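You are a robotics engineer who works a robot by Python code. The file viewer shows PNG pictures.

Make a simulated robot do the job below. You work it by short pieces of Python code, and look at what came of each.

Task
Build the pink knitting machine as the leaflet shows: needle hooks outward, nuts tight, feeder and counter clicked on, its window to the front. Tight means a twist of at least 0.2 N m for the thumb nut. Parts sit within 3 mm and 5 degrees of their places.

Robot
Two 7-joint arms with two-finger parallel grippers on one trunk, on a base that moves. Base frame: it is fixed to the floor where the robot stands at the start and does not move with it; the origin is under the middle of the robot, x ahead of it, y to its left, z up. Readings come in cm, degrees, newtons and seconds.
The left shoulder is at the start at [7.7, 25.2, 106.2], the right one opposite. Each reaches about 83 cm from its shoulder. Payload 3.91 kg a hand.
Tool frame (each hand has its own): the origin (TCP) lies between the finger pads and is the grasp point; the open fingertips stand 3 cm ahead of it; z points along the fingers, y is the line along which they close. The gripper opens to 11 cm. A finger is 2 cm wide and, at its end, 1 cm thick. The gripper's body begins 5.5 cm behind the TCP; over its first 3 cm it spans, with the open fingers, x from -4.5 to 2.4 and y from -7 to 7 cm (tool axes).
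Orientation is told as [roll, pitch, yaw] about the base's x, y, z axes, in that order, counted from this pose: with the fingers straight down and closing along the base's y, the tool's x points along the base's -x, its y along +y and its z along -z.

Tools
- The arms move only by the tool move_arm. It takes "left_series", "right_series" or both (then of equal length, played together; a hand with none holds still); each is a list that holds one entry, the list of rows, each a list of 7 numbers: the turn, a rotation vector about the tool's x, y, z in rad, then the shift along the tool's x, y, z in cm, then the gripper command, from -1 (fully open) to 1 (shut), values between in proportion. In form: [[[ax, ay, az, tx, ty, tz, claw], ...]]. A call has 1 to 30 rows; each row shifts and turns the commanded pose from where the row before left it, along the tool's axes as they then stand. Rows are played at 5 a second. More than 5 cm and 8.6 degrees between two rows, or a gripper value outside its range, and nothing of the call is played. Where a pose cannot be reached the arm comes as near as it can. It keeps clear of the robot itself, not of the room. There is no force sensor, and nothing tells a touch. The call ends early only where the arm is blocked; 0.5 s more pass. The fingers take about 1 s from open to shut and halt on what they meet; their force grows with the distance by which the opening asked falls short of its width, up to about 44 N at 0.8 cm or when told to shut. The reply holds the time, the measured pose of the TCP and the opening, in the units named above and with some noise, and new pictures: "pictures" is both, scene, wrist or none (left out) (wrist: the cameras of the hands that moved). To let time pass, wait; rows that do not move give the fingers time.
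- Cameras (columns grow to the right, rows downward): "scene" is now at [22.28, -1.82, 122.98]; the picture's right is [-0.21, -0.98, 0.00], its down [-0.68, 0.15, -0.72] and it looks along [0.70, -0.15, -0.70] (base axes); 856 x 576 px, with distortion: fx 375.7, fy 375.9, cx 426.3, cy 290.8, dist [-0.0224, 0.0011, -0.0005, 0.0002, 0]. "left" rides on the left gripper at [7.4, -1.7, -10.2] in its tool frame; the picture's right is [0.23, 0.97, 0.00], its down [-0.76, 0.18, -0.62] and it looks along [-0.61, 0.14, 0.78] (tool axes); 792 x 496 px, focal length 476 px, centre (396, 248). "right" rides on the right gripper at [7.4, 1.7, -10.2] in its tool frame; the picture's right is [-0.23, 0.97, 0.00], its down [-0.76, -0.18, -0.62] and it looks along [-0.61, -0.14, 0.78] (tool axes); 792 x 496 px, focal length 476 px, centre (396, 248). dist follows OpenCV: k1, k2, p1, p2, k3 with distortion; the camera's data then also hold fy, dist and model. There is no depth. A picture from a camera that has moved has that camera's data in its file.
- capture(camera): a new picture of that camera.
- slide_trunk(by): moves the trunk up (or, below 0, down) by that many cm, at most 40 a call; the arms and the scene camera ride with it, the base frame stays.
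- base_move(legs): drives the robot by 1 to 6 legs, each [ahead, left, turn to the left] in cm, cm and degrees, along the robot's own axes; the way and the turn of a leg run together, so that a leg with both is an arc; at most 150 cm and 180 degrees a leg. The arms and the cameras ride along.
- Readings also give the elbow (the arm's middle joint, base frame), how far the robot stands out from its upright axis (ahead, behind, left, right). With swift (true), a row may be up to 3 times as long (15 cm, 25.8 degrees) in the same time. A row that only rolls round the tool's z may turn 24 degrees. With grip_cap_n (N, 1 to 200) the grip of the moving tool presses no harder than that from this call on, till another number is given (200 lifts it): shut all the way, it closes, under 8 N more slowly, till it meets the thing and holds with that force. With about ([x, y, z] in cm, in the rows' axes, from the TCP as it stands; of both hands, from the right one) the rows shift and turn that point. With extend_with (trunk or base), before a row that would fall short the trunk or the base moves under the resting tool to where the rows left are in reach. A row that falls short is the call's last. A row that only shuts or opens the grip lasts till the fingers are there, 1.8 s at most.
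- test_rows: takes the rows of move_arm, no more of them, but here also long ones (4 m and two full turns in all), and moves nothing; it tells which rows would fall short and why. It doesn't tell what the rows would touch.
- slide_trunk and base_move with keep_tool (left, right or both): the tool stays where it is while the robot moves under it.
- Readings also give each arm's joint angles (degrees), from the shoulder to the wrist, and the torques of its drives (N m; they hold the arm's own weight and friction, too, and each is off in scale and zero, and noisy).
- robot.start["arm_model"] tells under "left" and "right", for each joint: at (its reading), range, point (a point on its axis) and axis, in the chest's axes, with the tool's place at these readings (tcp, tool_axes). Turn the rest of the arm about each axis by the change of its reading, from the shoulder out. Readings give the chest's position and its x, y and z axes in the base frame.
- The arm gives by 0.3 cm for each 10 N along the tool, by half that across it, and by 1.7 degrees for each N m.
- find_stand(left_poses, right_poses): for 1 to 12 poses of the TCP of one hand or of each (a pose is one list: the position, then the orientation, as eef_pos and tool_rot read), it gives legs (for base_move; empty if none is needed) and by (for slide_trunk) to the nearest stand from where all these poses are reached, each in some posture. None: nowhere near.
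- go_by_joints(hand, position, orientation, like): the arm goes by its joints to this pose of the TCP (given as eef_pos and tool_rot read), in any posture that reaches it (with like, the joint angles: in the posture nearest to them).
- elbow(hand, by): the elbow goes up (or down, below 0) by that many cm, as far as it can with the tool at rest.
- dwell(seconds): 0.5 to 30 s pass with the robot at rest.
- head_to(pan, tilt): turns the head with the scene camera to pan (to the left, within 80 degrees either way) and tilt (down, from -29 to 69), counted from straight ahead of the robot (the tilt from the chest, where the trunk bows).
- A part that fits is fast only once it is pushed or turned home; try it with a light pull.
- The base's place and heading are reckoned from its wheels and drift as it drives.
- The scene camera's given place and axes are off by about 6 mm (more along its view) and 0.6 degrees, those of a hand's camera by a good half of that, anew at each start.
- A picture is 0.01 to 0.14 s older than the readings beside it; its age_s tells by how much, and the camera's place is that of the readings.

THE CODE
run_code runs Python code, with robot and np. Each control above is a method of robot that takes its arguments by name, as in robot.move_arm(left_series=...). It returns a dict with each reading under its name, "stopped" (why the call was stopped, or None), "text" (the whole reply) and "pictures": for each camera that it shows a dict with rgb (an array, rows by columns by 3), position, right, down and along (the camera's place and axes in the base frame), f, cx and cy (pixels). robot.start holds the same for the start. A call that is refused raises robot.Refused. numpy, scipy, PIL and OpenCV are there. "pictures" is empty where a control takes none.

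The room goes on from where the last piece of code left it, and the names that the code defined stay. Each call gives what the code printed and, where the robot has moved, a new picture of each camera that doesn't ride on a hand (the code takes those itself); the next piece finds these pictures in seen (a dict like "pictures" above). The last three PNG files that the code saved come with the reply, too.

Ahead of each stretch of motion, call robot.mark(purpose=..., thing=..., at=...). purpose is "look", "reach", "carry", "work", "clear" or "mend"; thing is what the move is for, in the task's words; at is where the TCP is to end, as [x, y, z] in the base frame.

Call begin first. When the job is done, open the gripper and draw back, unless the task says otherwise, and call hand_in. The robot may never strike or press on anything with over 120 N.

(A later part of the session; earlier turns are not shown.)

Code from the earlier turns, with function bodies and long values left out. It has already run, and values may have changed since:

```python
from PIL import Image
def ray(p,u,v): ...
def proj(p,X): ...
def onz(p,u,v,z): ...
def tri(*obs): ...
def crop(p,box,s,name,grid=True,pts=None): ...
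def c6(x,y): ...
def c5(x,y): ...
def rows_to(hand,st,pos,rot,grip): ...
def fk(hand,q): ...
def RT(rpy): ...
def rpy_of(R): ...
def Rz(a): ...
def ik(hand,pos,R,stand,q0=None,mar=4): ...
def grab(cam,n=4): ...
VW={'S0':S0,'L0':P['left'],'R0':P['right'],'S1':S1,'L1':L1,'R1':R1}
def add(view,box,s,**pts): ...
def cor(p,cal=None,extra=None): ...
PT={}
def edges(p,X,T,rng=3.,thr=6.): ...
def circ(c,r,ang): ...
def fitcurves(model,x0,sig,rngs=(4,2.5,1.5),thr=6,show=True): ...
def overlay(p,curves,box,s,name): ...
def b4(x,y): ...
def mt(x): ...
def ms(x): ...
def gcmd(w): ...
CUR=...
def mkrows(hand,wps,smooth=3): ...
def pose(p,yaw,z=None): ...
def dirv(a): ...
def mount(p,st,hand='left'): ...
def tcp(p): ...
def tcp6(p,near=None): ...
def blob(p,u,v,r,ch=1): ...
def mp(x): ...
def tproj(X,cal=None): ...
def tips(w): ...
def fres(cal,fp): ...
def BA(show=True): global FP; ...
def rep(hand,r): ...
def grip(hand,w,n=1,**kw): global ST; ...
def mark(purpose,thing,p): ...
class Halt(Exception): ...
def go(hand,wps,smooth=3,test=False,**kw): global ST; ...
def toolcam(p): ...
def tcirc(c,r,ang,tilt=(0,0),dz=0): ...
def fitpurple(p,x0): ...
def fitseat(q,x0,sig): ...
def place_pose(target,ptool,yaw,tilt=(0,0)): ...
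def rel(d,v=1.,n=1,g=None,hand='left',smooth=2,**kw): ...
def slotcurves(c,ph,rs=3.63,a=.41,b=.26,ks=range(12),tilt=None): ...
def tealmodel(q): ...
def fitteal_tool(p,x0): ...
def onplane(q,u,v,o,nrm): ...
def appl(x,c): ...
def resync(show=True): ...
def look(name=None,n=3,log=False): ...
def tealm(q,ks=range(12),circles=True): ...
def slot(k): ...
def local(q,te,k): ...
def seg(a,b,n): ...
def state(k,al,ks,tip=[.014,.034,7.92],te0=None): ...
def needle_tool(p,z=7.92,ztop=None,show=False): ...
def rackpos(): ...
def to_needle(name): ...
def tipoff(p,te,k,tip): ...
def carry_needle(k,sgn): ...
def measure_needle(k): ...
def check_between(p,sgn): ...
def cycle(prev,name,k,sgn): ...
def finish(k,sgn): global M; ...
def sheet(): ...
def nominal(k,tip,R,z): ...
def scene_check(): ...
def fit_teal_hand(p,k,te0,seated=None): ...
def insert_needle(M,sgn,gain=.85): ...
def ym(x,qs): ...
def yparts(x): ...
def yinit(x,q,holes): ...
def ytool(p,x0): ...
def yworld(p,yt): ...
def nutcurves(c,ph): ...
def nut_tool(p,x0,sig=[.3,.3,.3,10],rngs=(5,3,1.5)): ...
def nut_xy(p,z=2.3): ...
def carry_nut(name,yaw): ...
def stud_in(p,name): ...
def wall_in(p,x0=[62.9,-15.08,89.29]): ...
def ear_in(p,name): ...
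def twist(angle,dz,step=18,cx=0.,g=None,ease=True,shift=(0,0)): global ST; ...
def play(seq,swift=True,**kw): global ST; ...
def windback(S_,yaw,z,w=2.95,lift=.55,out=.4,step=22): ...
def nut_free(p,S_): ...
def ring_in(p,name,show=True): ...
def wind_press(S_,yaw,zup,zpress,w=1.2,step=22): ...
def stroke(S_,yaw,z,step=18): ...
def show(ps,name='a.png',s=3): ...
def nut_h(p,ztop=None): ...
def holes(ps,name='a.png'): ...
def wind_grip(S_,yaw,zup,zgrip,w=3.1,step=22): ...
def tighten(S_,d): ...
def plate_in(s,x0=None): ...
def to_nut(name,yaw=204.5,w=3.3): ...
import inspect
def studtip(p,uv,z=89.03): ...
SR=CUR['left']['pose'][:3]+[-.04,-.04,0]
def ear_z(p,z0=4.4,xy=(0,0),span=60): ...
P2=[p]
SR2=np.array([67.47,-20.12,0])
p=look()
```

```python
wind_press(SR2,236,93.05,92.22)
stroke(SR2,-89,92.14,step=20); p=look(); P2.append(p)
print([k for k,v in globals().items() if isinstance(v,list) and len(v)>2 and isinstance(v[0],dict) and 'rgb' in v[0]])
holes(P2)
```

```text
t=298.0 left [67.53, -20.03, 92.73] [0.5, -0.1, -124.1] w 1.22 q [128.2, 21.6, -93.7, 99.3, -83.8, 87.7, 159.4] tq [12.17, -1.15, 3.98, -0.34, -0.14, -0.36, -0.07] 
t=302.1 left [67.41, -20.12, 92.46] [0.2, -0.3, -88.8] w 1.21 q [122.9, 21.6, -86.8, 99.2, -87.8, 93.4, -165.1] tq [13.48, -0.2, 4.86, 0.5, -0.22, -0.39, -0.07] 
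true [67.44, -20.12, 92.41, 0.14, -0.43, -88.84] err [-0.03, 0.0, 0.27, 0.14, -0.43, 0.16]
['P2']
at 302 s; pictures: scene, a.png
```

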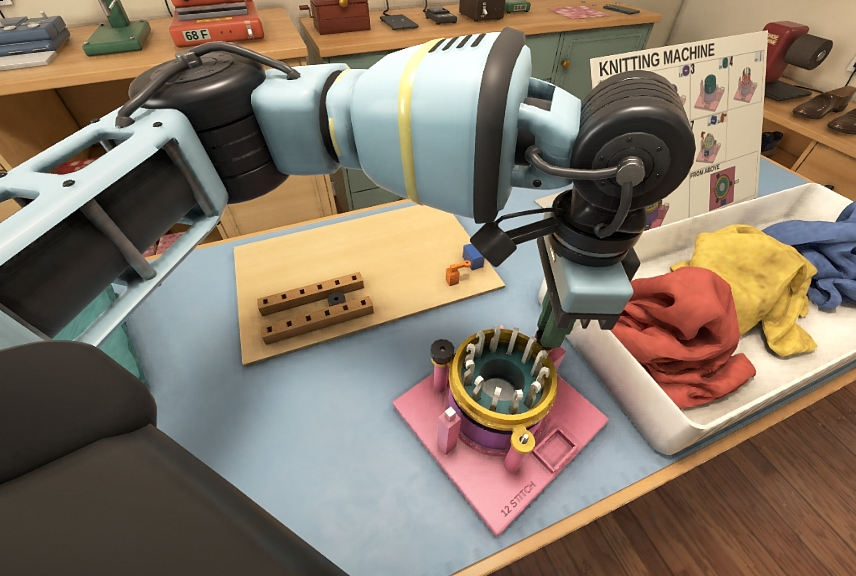

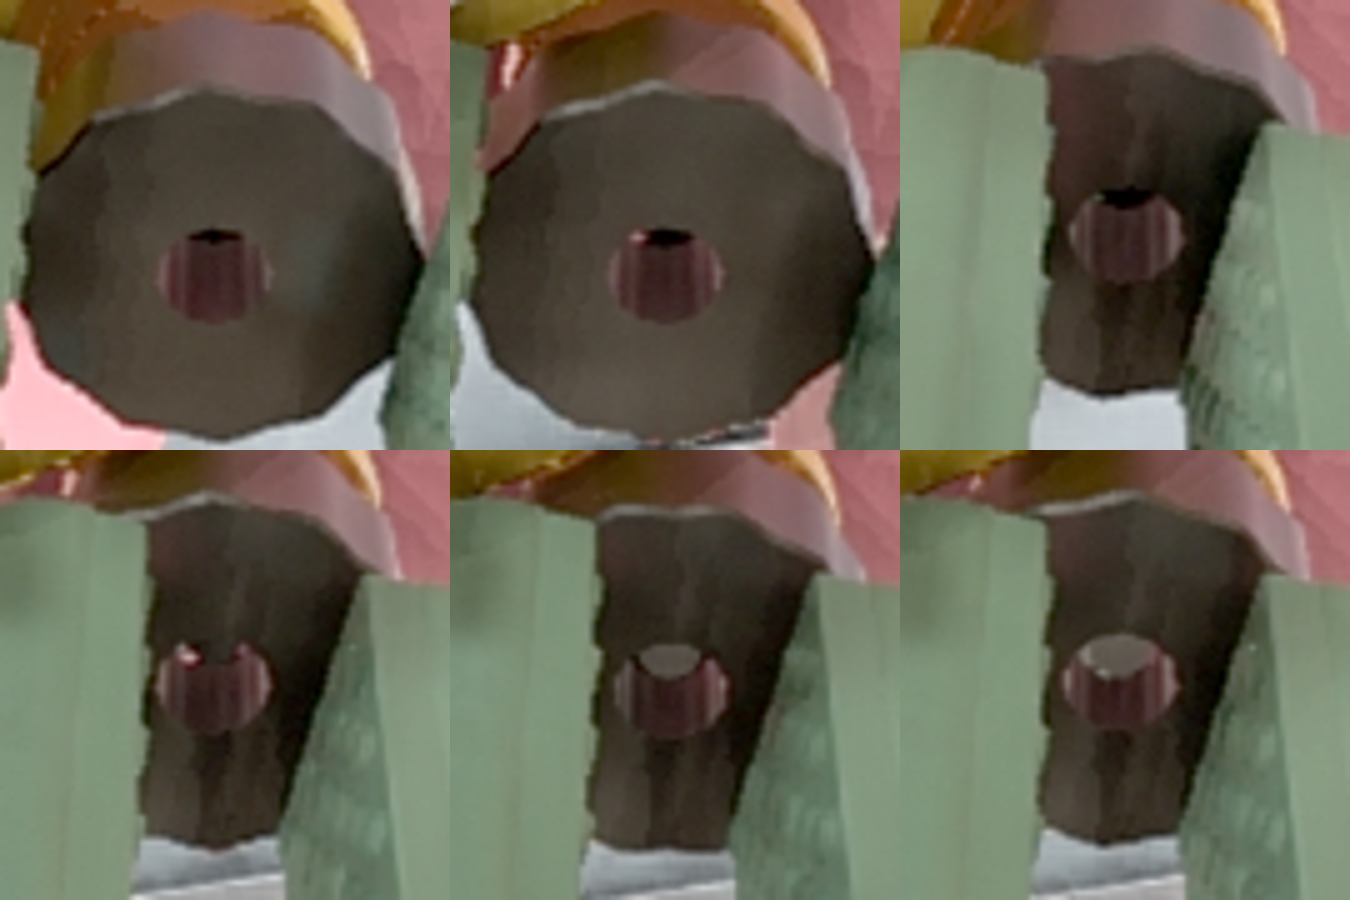

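```python
wind_press(SR2,236,93.0,92.13)
pa=look()
stroke(SR2,146,92.10,step=20); p=look(); P2+= [pa,p]
ks=[k for k,v in globals().items() if isinstance(v,dict) and 'rgb' in v and 'cmd' in v and abs(v['cmd'][1]+8.67)<.5]
print([(k,globals()[k]['cmd'].round(2).tolist()) for k in ks])
holes(P2[-3:]+[globals()[k] for k in ks][-6:])
```

```text
t=306.5 left [67.45, -20.08, 92.46] [0.2, 0.0, -123.8] w 1.22 q [128.9, 21.6, -94.2, 99.1, -83.0, 87.5, 159.3] tq [11.96, -1.04, 3.84, -0.21, -0.14, -0.33, -0.04] 
true [67.52, -20.05, 92.38, 0.19, -0.1, 236.26] err [0.05, 0.07, 0.25, 0.19, -0.1, 0.26]
t=308.1 left [67.46, -20.13, 92.44] [0.2, 0.2, 146.2] w 1.23 q [125.7, 21.7, -90.2, 99.0, -85.5, 90.6, 69.5] tq [13.21, -0.13, 4.78, 0.07, 0.08, -0.25, -0.06] 
true [67.58, -20.18, 92.44, 0.19, 0.17, 146.07] err [0.11, -0.06, 0.34, 0.19, 0.17, 0.07]
[('Lh', [64.99, -8.67, 95.63, 0.0, 0.0, 228.0]), ('Lh2', [64.91, -8.82, 92.28, 0.0, 0.0, 228.0]), ('p0', [64.91, -8.82, 92.28, 0.0, 0.0, 228.0]), ('p1', [64.94, -8.72, 92.55, 0.0, 0.0, 228.0]), ('p2', [65.02, -8.64, 92.55, 0.0, 0.0, 228.0]), ('p3', [65.02, -8.64, 92.48, 0.0, 0.0, 63.0]), ('p4', [65.0, -8.74, 92.42, 0.0, 0.0, -90.0]), ('p5', [64.98, -8.68, 92.42, 0.0, 0.0, 234.0]), ('p6', [64.99, -8.66, 92.52, 0.0, 0.0, 234.0]), ('p7', [64.99, -8.66, 92.41, 0.0, 0.0, -91.0]), ('p8', [64.99, -8.66, 92.35, 0.0, 0.0, 234.0]), ('p9', [64.99, -8.66, 92.33, 0.0, 0.0, 189.0]), ('p10', [64.99, -8.66, 92.26, 0.0, 0.0, -91.0]), ('p11', [64.99, -8.66, 92.26, 0.0, 0.0, 234.0]), ('p12', [64.99, -8.66, 92.16, 0.0, 0.0, -91.0]), ('p13', [64.99, -8.66, 92.18, 0.0, 0.0, 234.0]), ('p14', [64.99, -8.66, 92.09, 0.0, 0.0, -91.0]), ('p15', [64.99, -8.66, 92.09, 0.0, 0.0, -98.0]), ('p16', [64.99, -8.66, 91.75, 0.0, 0.0, 83.0]), ('p17', [64.99, -8.66, 91.75, 0.0, 0.0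, 77.0])]
at 308 s; pictures: scene, a.png
```

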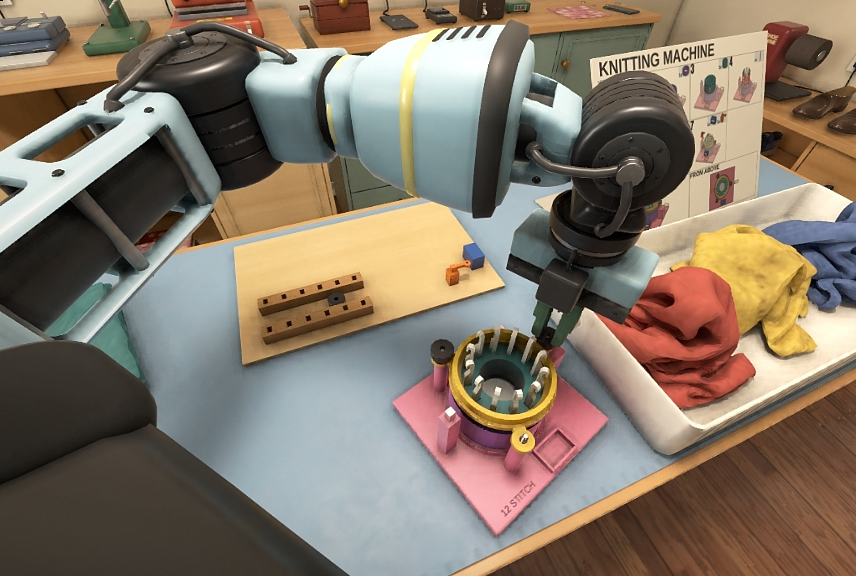

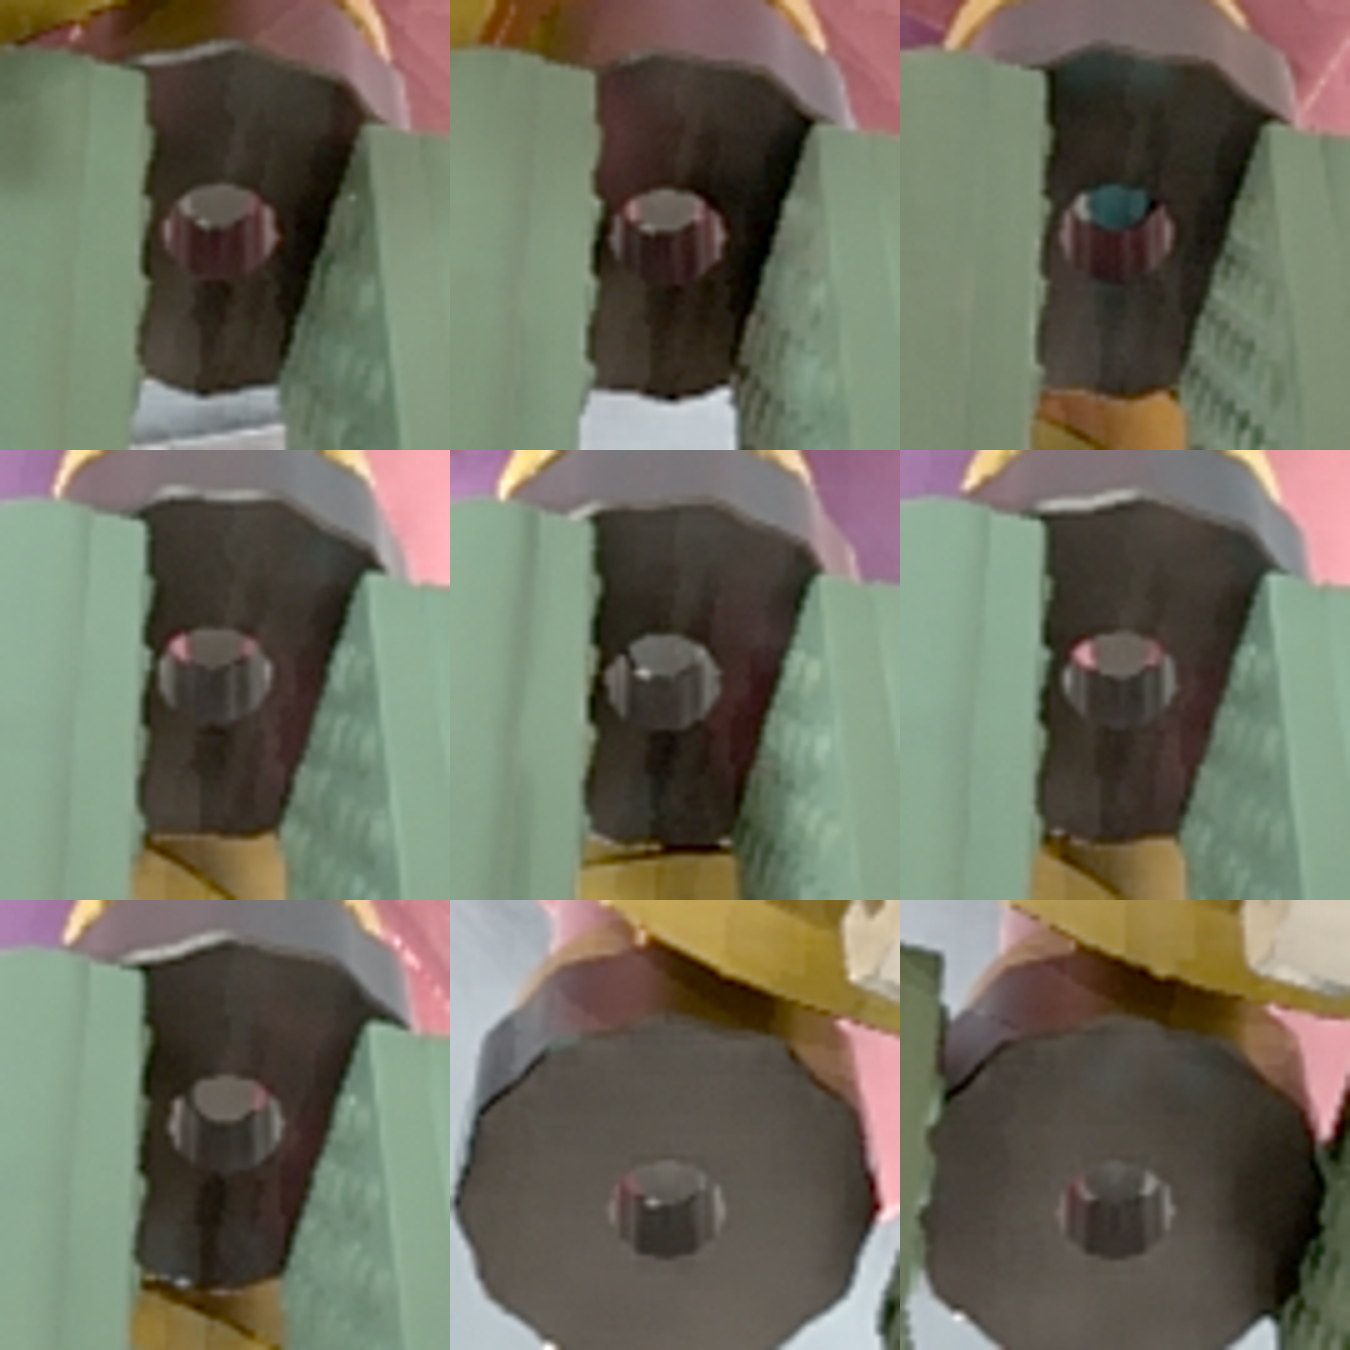

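```python
stroke(SR2,-31,92.06,step=20); p=look(); P2.append(p); holes(P2[-3:]); crop(p,(300,60,520,300),4,'b.png')
```

```text
t=310.5 left [67.3, -19.86, 92.4] [0.0, 0.1, -30.9] w 1.16 q [124.8, 21.7, -89.3, 99.2, -86.0, 91.5, -107.4] tq [14.02, 0.5, 4.9, -0.67, -0.59, -0.59, -0.05] 
true [67.33, -19.93, 92.37, -0.1, 0.1, -30.99] err [-0.14, 0.19, 0.31, -0.1, 0.1, 0.01]
at 311 s; pictures: scene, a.png, b.png
```

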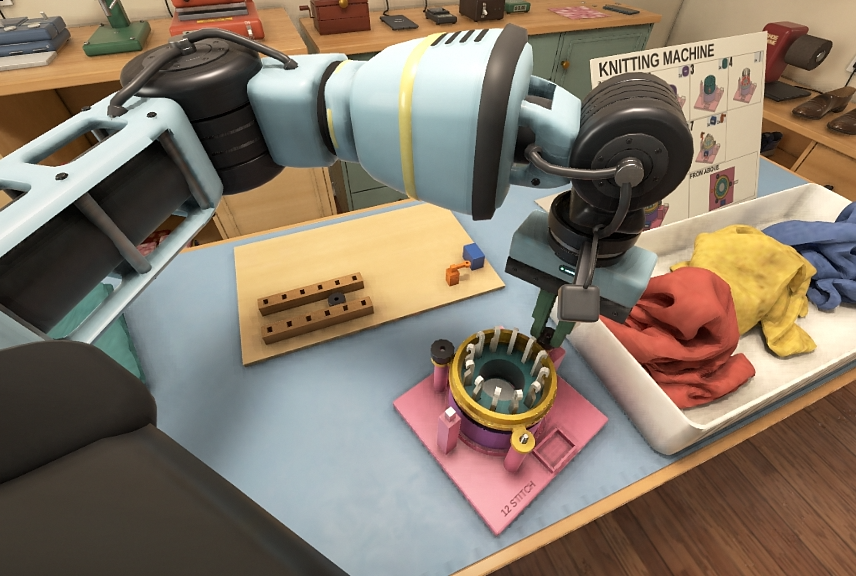

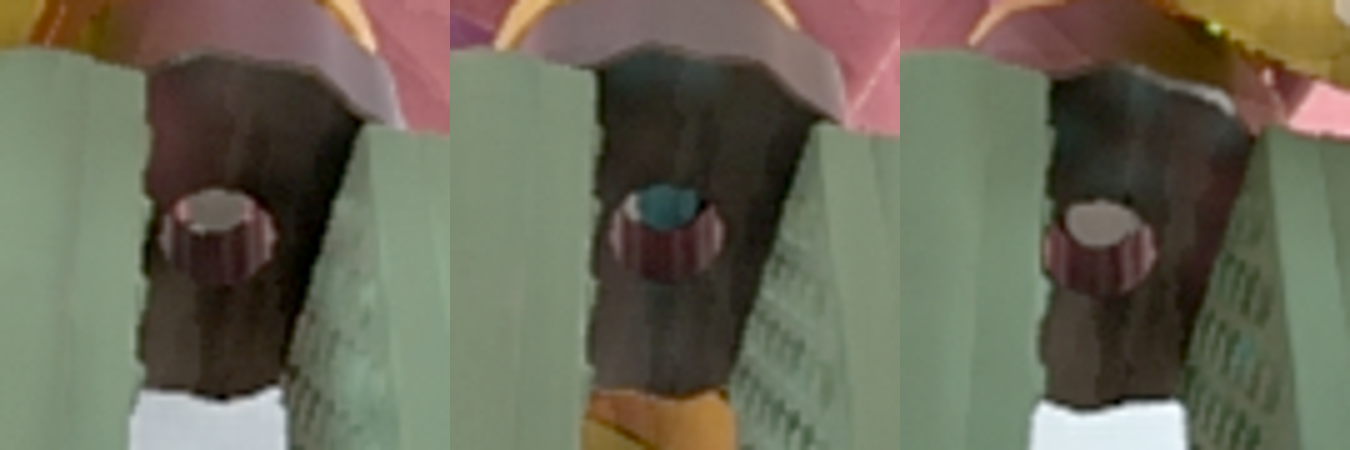

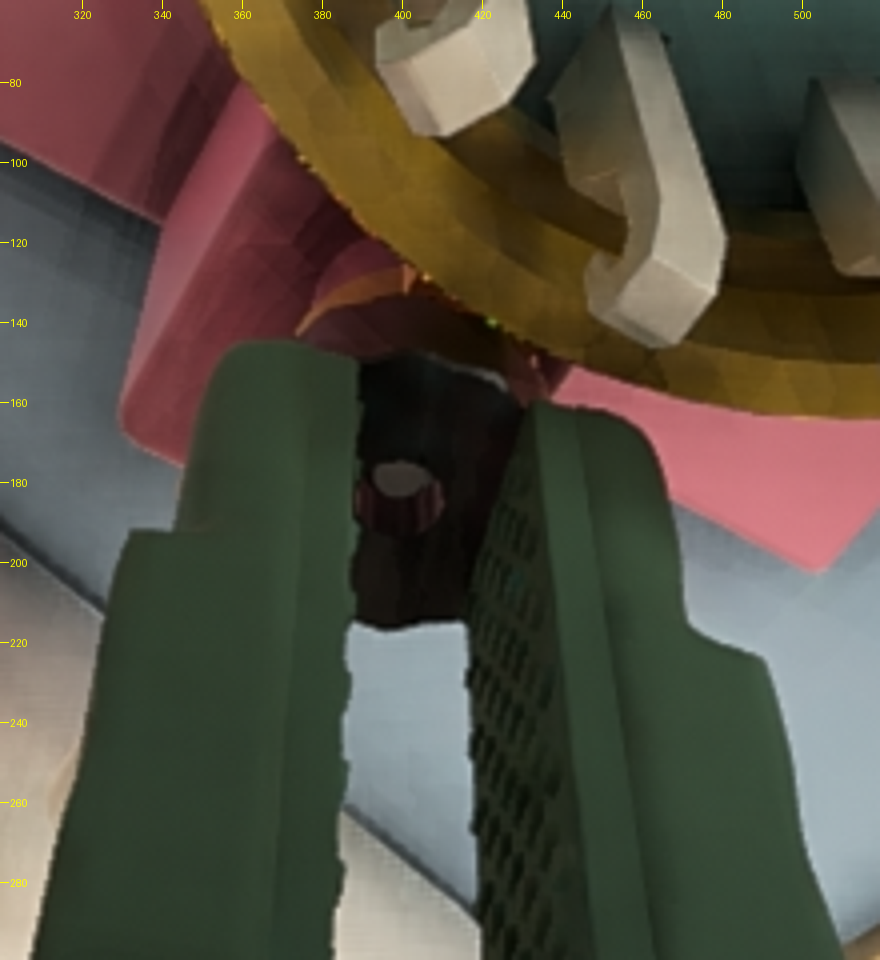

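```python
stroke(SR2,-92,92.04,step=20); p=look(); P2.append(p); holes(P2[-3:])
```

```text
t=311.9 left [67.24, -20.0, 92.49] [-0.1, -0.2, -91.8] w 1.23 q [123.9, 21.6, -88.4, 99.0, -86.7, 92.1, -168.2] tq [12.99, 0.05, 3.99, -0.87, -0.73, -0.23, -0.09] 
true [67.43, -19.97, 92.41, -0.2, -0.14, -91.71] err [-0.04, 0.15, 0.37, -0.2, -0.14, 0.29]
at 312 s; pictures: scene, a.png
```

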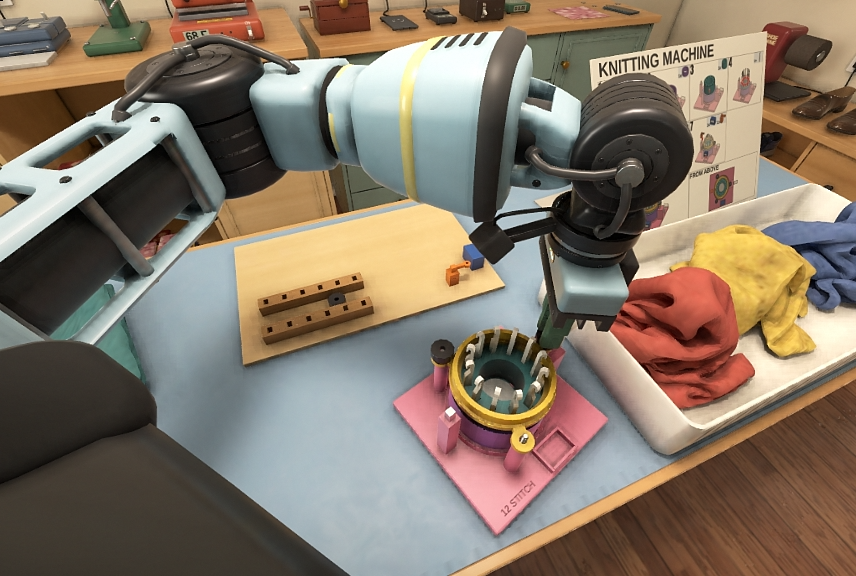

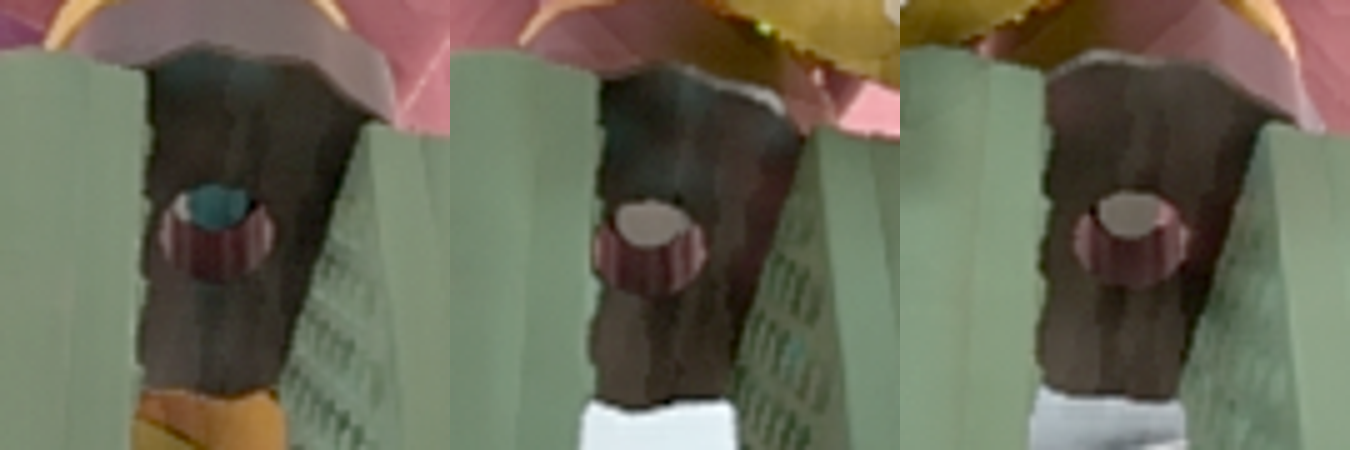

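```python
wind_grip(SR2,-33,93.05,91.85)
p=look(log=True); x,pts=nut_tool(p,[0,0,2.2,15],[.3,.3,.3,12],rngs=(8,4,2,1.5)); crop(p,(300,60,520,300),4,'a.png',pts=pts)
```

```text
t=314.5 left [67.46, -20.09, 91.6] [0.1, 0.1, -33.0] w 3.09 q [125.0, 21.5, -90.1, 98.9, -86.2, 90.9, -109.6] tq [18.52, 0.61, 8.25, -0.12, -0.03, -0.05, -0.04] 
true [67.57, -20.18, 91.65, 0.08, 0.1, -33.11] err [0.1, -0.06, -0.2, 0.08, 0.1, -0.11]
[ 0.272 -0.091  1.854  4.554] n [45, 18] med 0.22
at 315 s; pictures: scene, a.png
```

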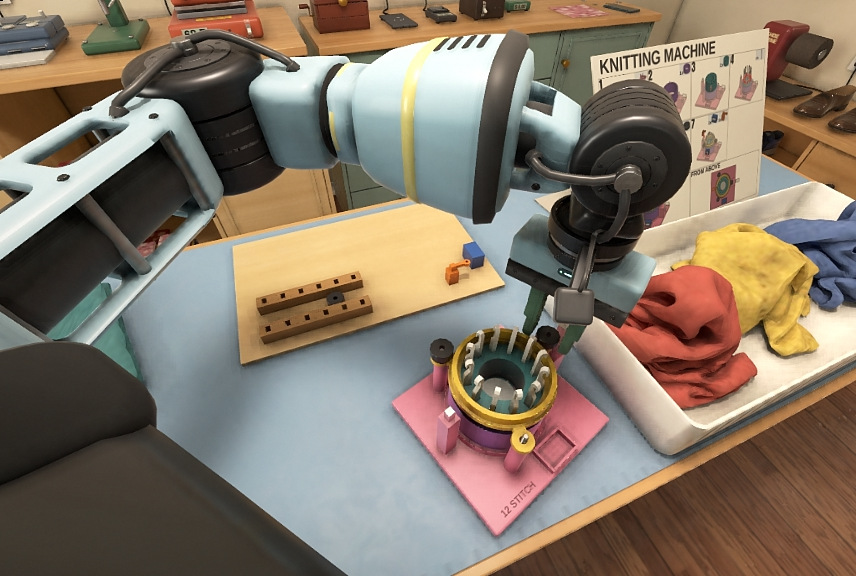

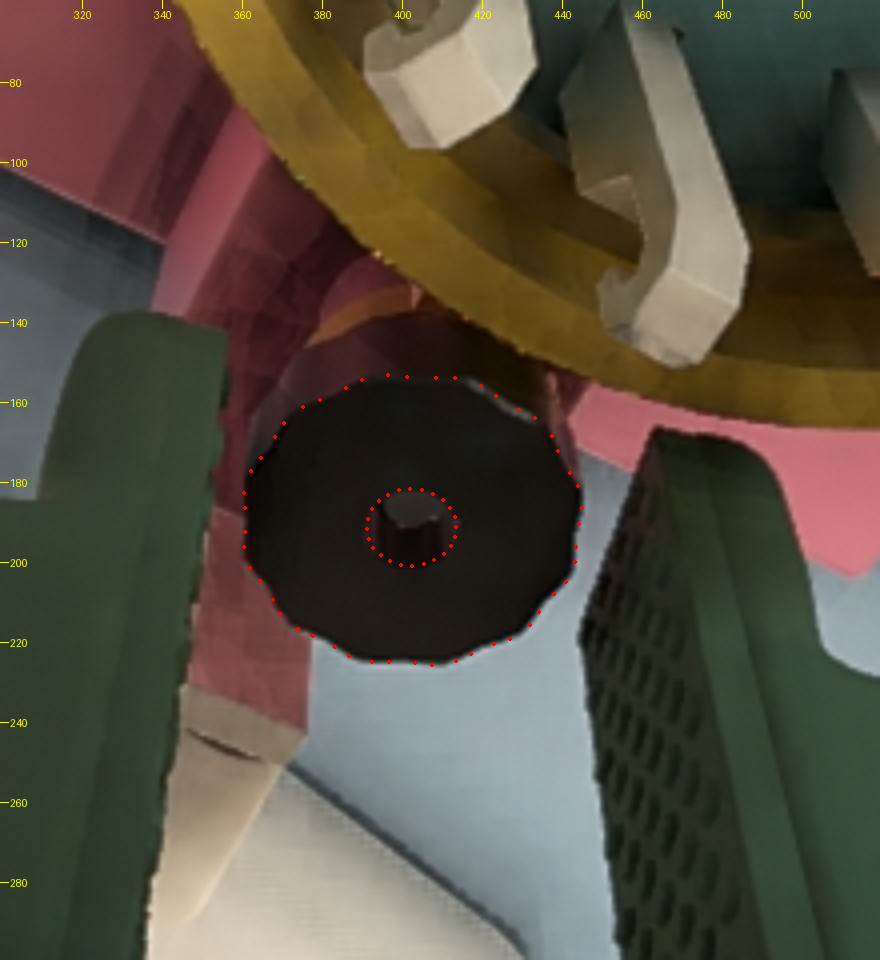

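```python
d=RT(CUR['left']['pose'][3:])@[.08,-.04,0]
rel(d,v=1,smooth=1)
r=grip('left',0,grip_cap_n=30)
tighten(SR2,15); tq,p=tighten(SR2,15)
x,pts=nut_tool(p,[0,0,2.2,5],[.3,.3,.3,12],rngs=(8,4,2,1.5)); crop(p,(300,60,520,300),4,'a.png',pts=pts)
```

```text
t=315.1 left [67.38, -20.09, 91.71] [0.0, 0.1, -33.0] w 3.09 q [124.9, 21.6, -90.1, 99.3, -86.3, 90.8, -109.3] tq [19.29, -0.21, 8.44, -0.22, 0.03, 0.07, 0.01] 
t=316.2 left [67.38, -20.09, 91.72] [0.0, 0.1, -33.0] w 2.48 q [124.9, 21.6, -90.1, 99.3, -86.2, 90.8, -109.3] tq [18.85, 0.38, 8.3, -0.13, -0.01, -0.01, -0.04] 
t=317.7 left [67.39, -20.07, 91.72] [0.1, 0.0, -47.4] w 2.48 q [124.5, 21.6, -89.5, 99.4, -86.7, 91.2, -123.6] tq [18.03, -1.94, 8.79, 0.27, 0.19, -0.6, -0.28] 
   j7 -0.28 yaw lag 0.53
t=319.3 left [67.4, -19.95, 91.64] [0.1, 0.1, -62.8] w 2.48 q [124.1, 21.6, -89.0, 99.4, -87.0, 91.8, -138.9] tq [18.71, -1.29, 8.81, 0.04, 0.03, -0.47, -0.25] 
   j7 -0.25 yaw lag 0.29
[ 0.068 -0.055  1.797 -0.911] n [44, 20] med 0.26
at 319 s; pictures: scene, a.png
```

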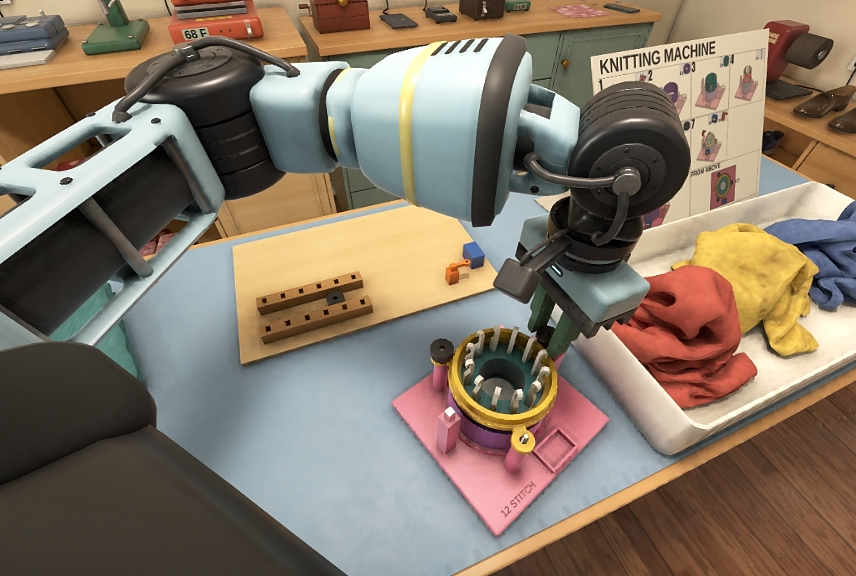

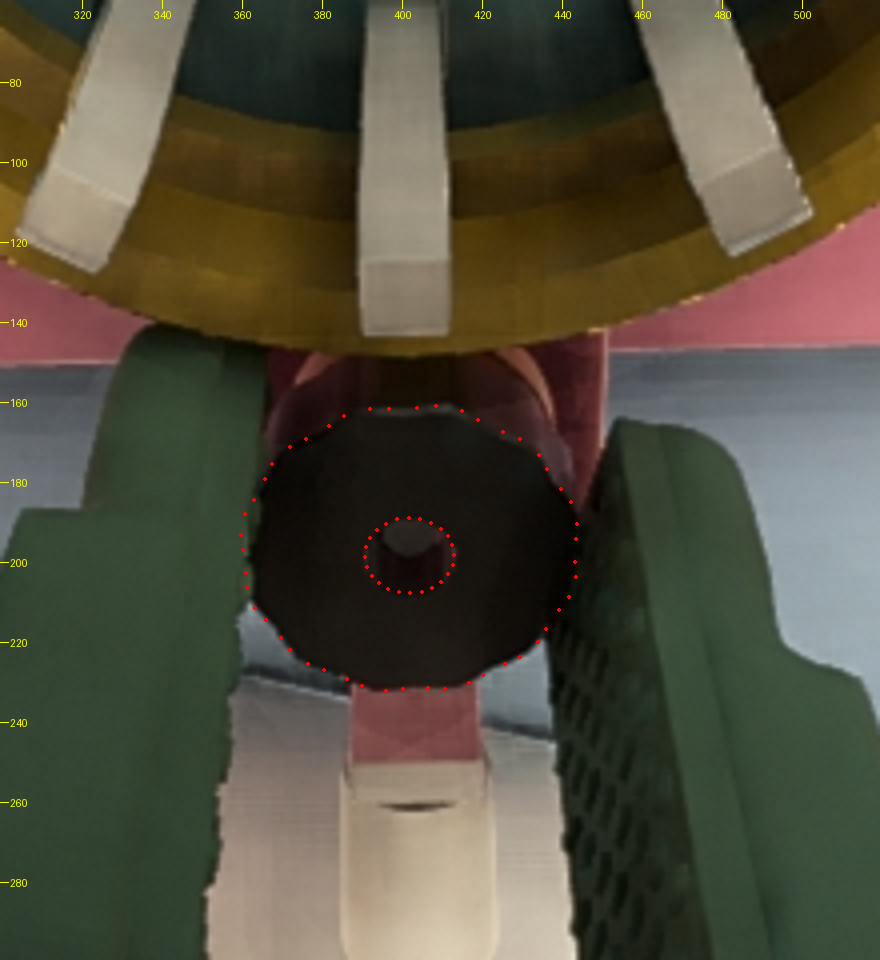

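```python
def tqs(n=12):
    a=np.array([robot.capture(camera='left')['left_joint torques'] for i in range(n)]); print(a.mean(0).round(3),a.std(0).round(3)); return a.mean(0)
tqs(16)
```

```text
Traceback (most recent call last):
  File "code109", line 3, in <module>
    tqs(16)
    ~~~^^^^
  File "code109", line 2, in tqs
    a=np.array([robot.capture(camera='left')['left_joint torques'] for i in range(n)]); print(a.mean(0).round(3),a.std(0).round(3)); return a.mean(0)
                ~~~~~~~~~~~~~~~~~~~~~~~~~~~~^^^^^^^^^^^^^^^^^^^^^^
KeyError: 'left_joint torques'
at 319 s; pictures: none, as the robot has not moved
```

```python
def tqs(n=4):
    a=np.array([robot.dwell(seconds=.5)['left_joint torques'] for i in range(n)]); print(a[:,6],a.mean(0).round(3)); return a.mean(0)
tqs(3)
```

```text
[-0.19 -0.11 -0.11] [18.86  -1.073  8.78   0.1   -0.02  -0.617 -0.137]
at 321 s; pictures: scene
```

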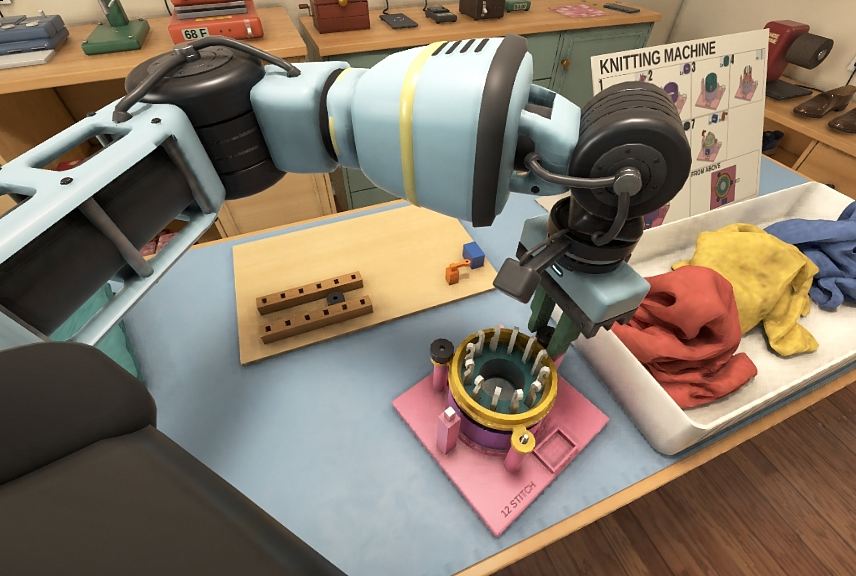

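```python
c=CUR['left']['pose']; g=gcmd(3.1)
play([(c,g),(c,g),(pose(SR2,-53,c[2]),g),(pose(SR2,-40,c[2]),g),(pose(SR2,-33,c[2]),g)])
r=grip('left',0,grip_cap_n=38)
p=grab('left',2); x,pts=nut_tool(p,[0,0,2.0,0],[.3,.3,.3,12],rngs=(8,4,2,1.5))
tq,p=tighten(SR2,12); x,pts=nut_tool(p,[0,0,2.0,0],[.3,.3,.3,12],rngs=(8,4,2,1.5))
if tq>-.33:
    tq,p=tighten(SR2,12); x,pts=nut_tool(p,[0,0,2.0,0],[.3,.3,.3,12],rngs=(8,4,2,1.5))
crop(p,(300,60,520,300),4,'a.png',pts=pts)
```

```text
t=322.2 left [67.37, -20.05, 91.68] [0.0, -0.3, -32.9] w 3.11 q [125.2, 21.8, -90.0, 99.6, -86.4, 90.8, -109.0] tq [18.41, -0.2, 8.11, -0.14, -0.04, -0.04, -0.02] 
t=322.9 left [67.48, -20.11, 91.72] [0.0, -0.3, -33.2] w 2.44 q [125.1, 21.8, -90.0, 99.7, -86.5, 90.7, -109.1] tq [18.43, 0.02, 8.32, -0.24, 0.01, 0.07, -0.05] 
[ 0.107 -0.046  1.824 -0.93 ] n [45, 18] med 0.27
t=324.3 left [67.48, -20.09, 91.63] [-0.2, -0.3, -44.4] w 2.39 q [124.7, 21.7, -89.5, 99.4, -86.7, 91.0, -120.8] tq [18.73, -0.29, 8.1, -0.07, -0.12, 0.17, -0.32] 
   j7 -0.32 yaw lag 0.44
[ 0.197 -0.043  1.855 -8.591] n [44, 21] med 0.34
t=325.6 left [67.48, -20.11, 91.63] [-0.1, 0.0, -56.4] w 2.39 q [124.4, 21.6, -89.1, 99.1, -86.7, 91.5, -132.8] tq [18.48, -0.5, 8.35, 0.32, -0.17, 0.1, -0.33] 
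   j7 -0.33 yaw lag 0.59
[ 0.212 -0.05   1.836 -9.526] n [43, 18] med 0.35
at 326 s; pictures: scene, a.png
```

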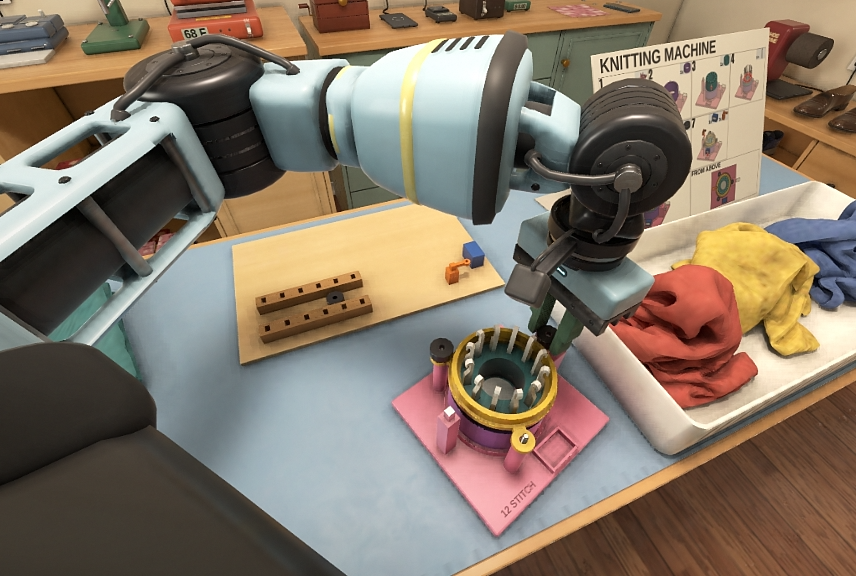

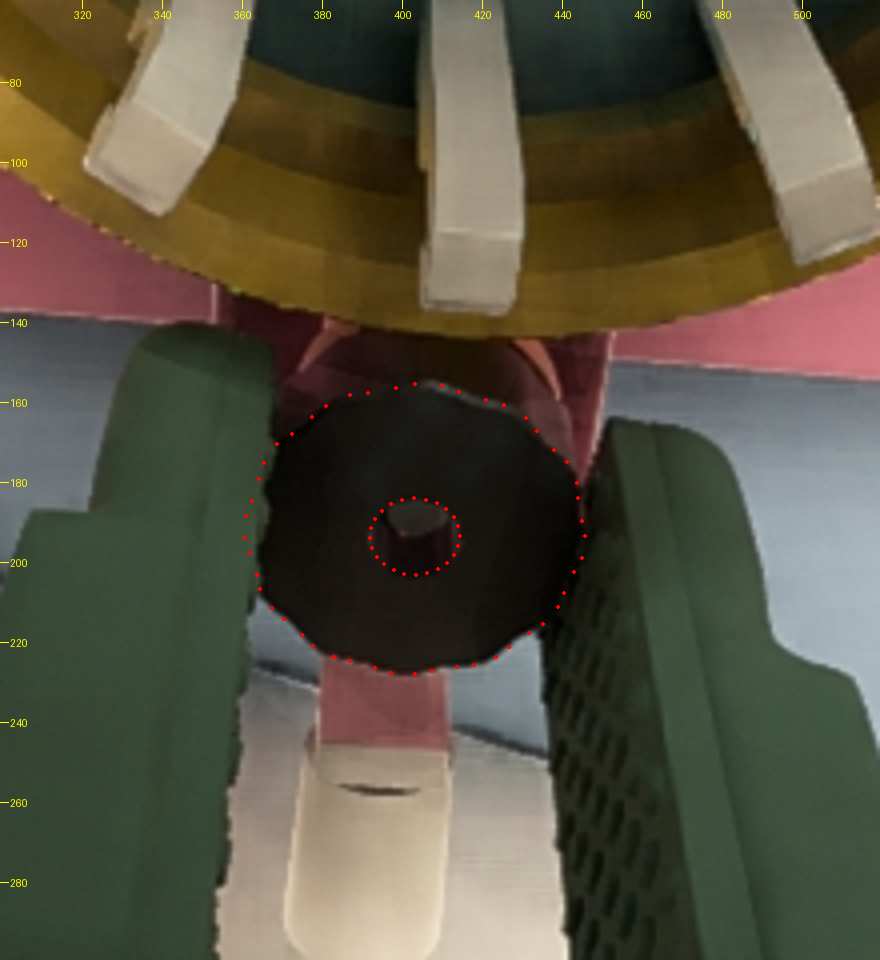

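```python
p=VW['Lnb']; q=cor(p)
x=fitcurves(lambda x:[(q,*circ([x[0],x[1],82.2],.325,np.arange(0,360,15.))),(q,*circ([x[0],x[1],82.2],1.24,np.arange(0,360,10.)))],PT['nutC'][:2],[.3,.3],rngs=(6,3,2),thr=2.5)
crop(p,(0,30,300,310),4,'a.png',pts=proj(q,circ([x[0],x[1],82.2],1.24,np.arange(0,360,10.))[0]))
print(PT['nutC'],x, PT['nutB'])
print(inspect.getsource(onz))
crop(seen['scene'],(240,230,520,370),4,'b.png',pts=proj(cor(seen['scene']),np.array([PT['nutC']])))
```

```text
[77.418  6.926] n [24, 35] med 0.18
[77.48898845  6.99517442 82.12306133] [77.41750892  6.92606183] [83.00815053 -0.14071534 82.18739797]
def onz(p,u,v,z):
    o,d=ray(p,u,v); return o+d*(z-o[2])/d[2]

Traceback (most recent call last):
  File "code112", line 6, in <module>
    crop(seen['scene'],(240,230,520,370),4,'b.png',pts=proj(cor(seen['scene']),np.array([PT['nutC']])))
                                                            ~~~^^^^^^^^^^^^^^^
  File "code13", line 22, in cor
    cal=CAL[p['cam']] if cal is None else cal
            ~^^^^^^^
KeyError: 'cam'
at 326 s; pictures: a.png
```

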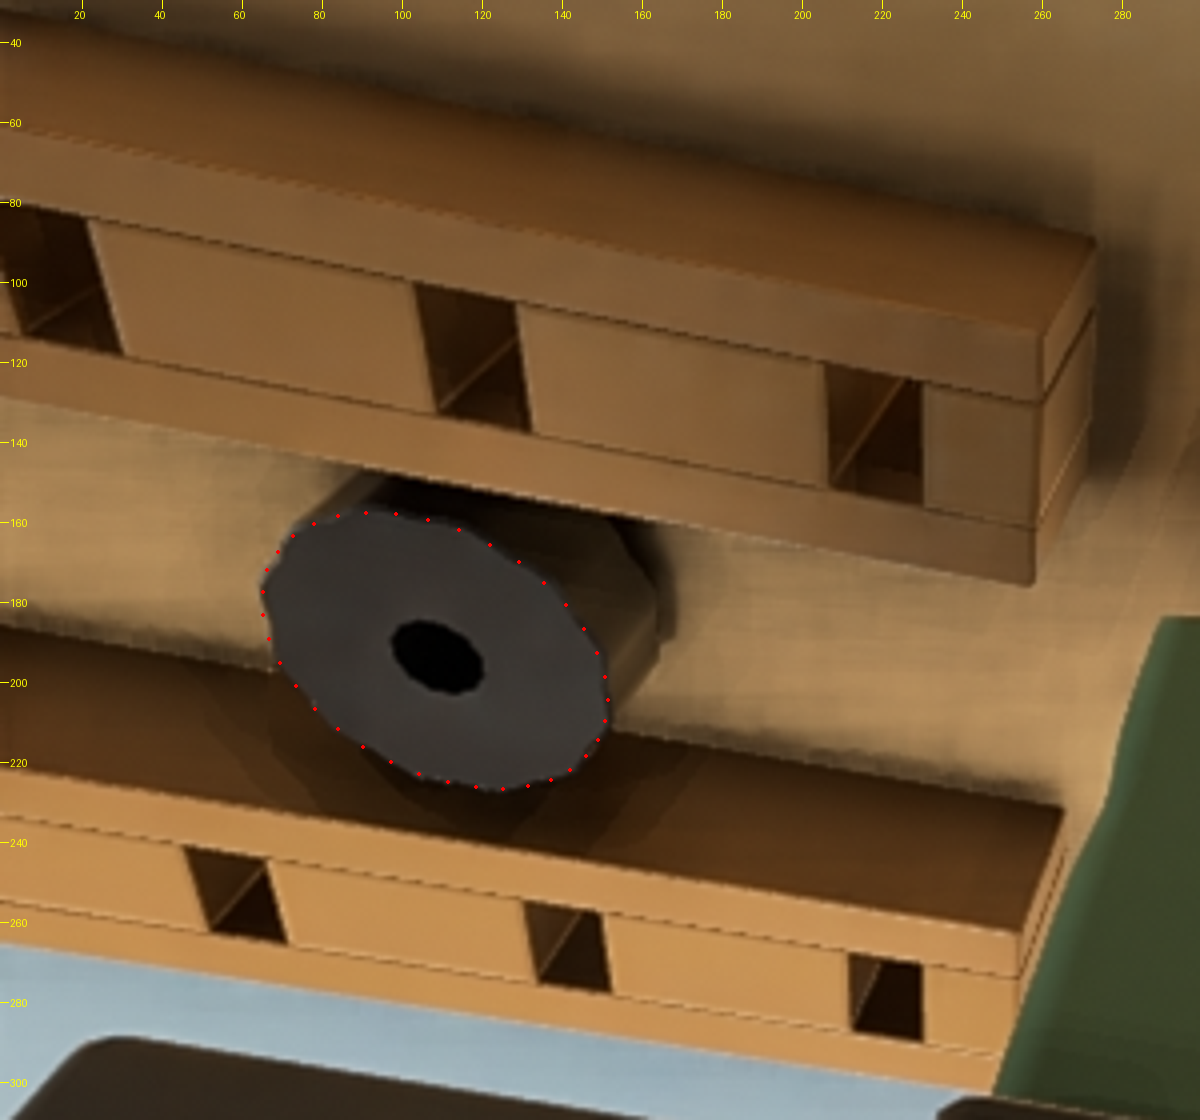

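```python
e1=[onz(q,*uv,82.4) for uv in[(0,128.5),(257,175.5)]]; e2=[onz(q,*uv,82.4) for uv in[(0,221.5),(254,262.5)]]
N=np.r_[x,82.2]
for e in(e1,e2):
    d=e[1]-e[0]; d/=np.linalg.norm(d); print(np.degrees(np.arctan2(d[1],d[0])),np.cross(d,N-e[0])[2])
x2,_=nut_tool(p,[0,0,2.4,15]); 
xx=fitcurves(lambda x:[(q,*nutcurves([x[0],x[1],82.2],x[2]))],[*x,0],[.3,.3,15],rngs=(3,2),thr=2.5)
```

```text
-64.31171390742504 -1.752486169861938
-64.34752705488376 1.6685750517836186
[ 0.096  0.042  2.163 14.133] n [48, 24] med 0.23
[77.413  6.926  5.268] n [45] med 0.38
at 326 s; pictures: none, as the robot has not moved
```

```python
mark('clear','thumb nut',pose(SR2,0,95.8))
grip('left',3.05)
PT['nutC']=np.array([77.42,6.94,82.2]); ZB=.18
p,x=to_nut('nutC',22.,3.3); X=nut_xy(p,tcp(p)[0][2]-82.2); Image.fromarray(p['rgb']).save('b.png')
```

```text
t=326.1 left [67.48, -20.12, 91.63] [-0.1, 0.0, -57.2] w 3.08 q [124.4, 21.6, -89.1, 99.1, -86.7, 91.5, -133.4] tq [18.73, 0.12, 8.33, -0.01, -0.01, 0.0, -0.06] 
t=330.0 left [77.38, 7.13, 84.66] [-0.1, 0.2, 21.6] w 3.29 q [116.2, 67.2, -90.6, 114.4, -93.9, 85.7, -84.9] tq [12.92, 0.92, 7.83, 1.04, -0.07, -0.08, 0.02] 
true [77.4, 6.99, 84.42, -0.11, 0.31, 21.74] err [-0.02, 0.05, -0.45, -0.11, 0.31, -0.26]
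[ 0.258 -0.065  2.194 13.615] n [44, 24] med 0.2
[ 0.259 -0.064  2.196 14.886] n [43, 24] med 0.18
nut in tool [ 0.247 -0.06   2.217]
at 330 s; pictures: scene, a.png, b.png
```

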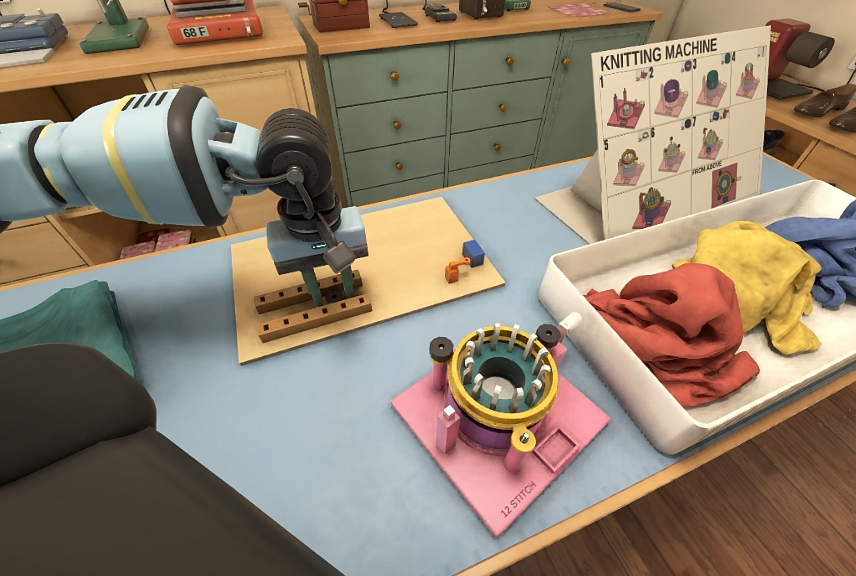

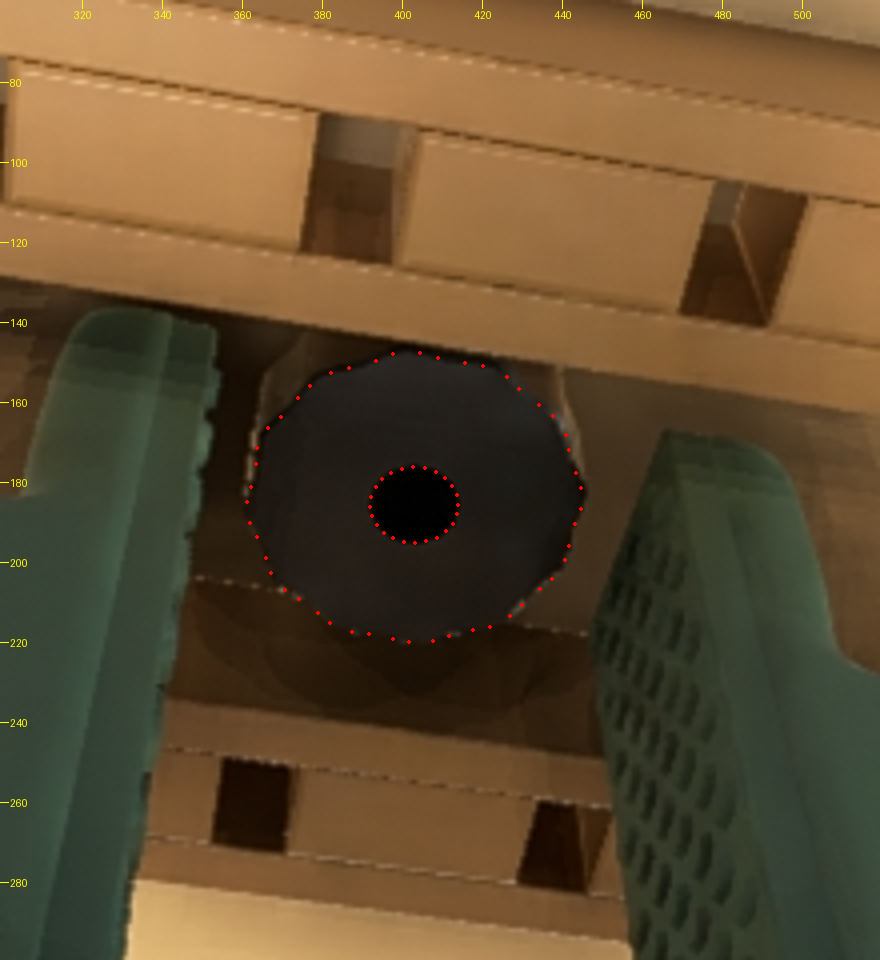

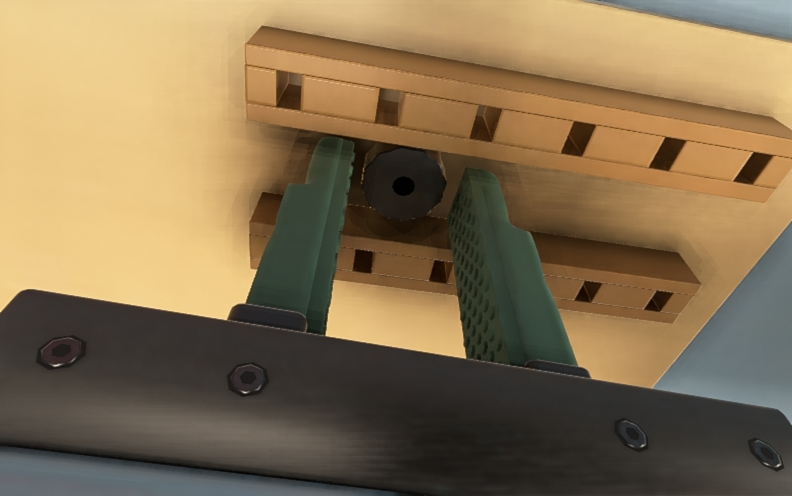

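```python
VW['Lnc']=p
d=RT(CUR['left']['pose'][3:])@[.17,-.03,-.07]
rel(d,v=1,smooth=1)
grip('left',0,grip_cap_n=25)
p=look(); X=nut_xy(p,2.4); crop(p,(300,60,520,300),4,'b.png')
assert abs(X[0])<.15
p=carry_nut('studF',218); X=nut_xy(p,2.4); s=stud_in(p,'studF'); print(s, tcp(p)[0], CUR['left']['pose']); Image.fromarray(p['rgb']).save('c.png'); VW['LsF']=p
```

```text
t=330.5 left [77.34, 7.0, 84.68] [-0.3, 0.2, 21.8] w 3.29 q [116.2, 67.1, -90.5, 114.8, -93.9, 85.8, -84.4] tq [13.52, 0.66, 7.95, 0.78, -0.02, 0.03, -0.02] 
t=331.6 left [77.34, 6.99, 84.68] [-0.3, 0.2, 21.8] w 2.4 q [116.2, 67.1, -90.5, 114.8, -93.9, 85.8, -84.4] tq [13.2, 1.05, 8.04, 0.76, -0.01, -0.03, -0.02] 
true [77.28, 6.85, 84.53, -0.17, 0.26, 21.79] err [0.01, -0.0, -0.41, -0.17, 0.26, -0.21]
[ 0.049 -0.032  2.27  15.056] n [38, 24] med 0.22
nut in tool [-0.029 -0.012  2.4  ]
t=337.7 left [56.26, -16.5, 95.45] [0.0, -0.1, -141.9] w 2.4 q [137.4, 21.2, -92.1, 119.6, -75.4, 85.9, 161.7] tq [16.14, 0.25, 7.81, -1.16, -0.05, -0.07, 0.01] 
true [56.45, -16.55, 95.25, 0.06, -0.16, 218.15] err [0.17, 0.04, -0.38, 0.06, -0.16, 0.15]
[ 0.097 -0.042  2.224 12.592] n [41, 24] med 0.38
nut in tool [-0.009 -0.016  2.4  ]
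[ 56.381 -16.513  88.066] n [31, 11] med 0.32
[ 56.38109597 -16.51279634  88.06632904] [ 56.45116159 -16.55108652  95.25227695] [ 56.28536655 -16.59249893  95.63         0.           0.
 218.        ]
at 338 s; pictures: scene, b.png, a.png, c.png
```

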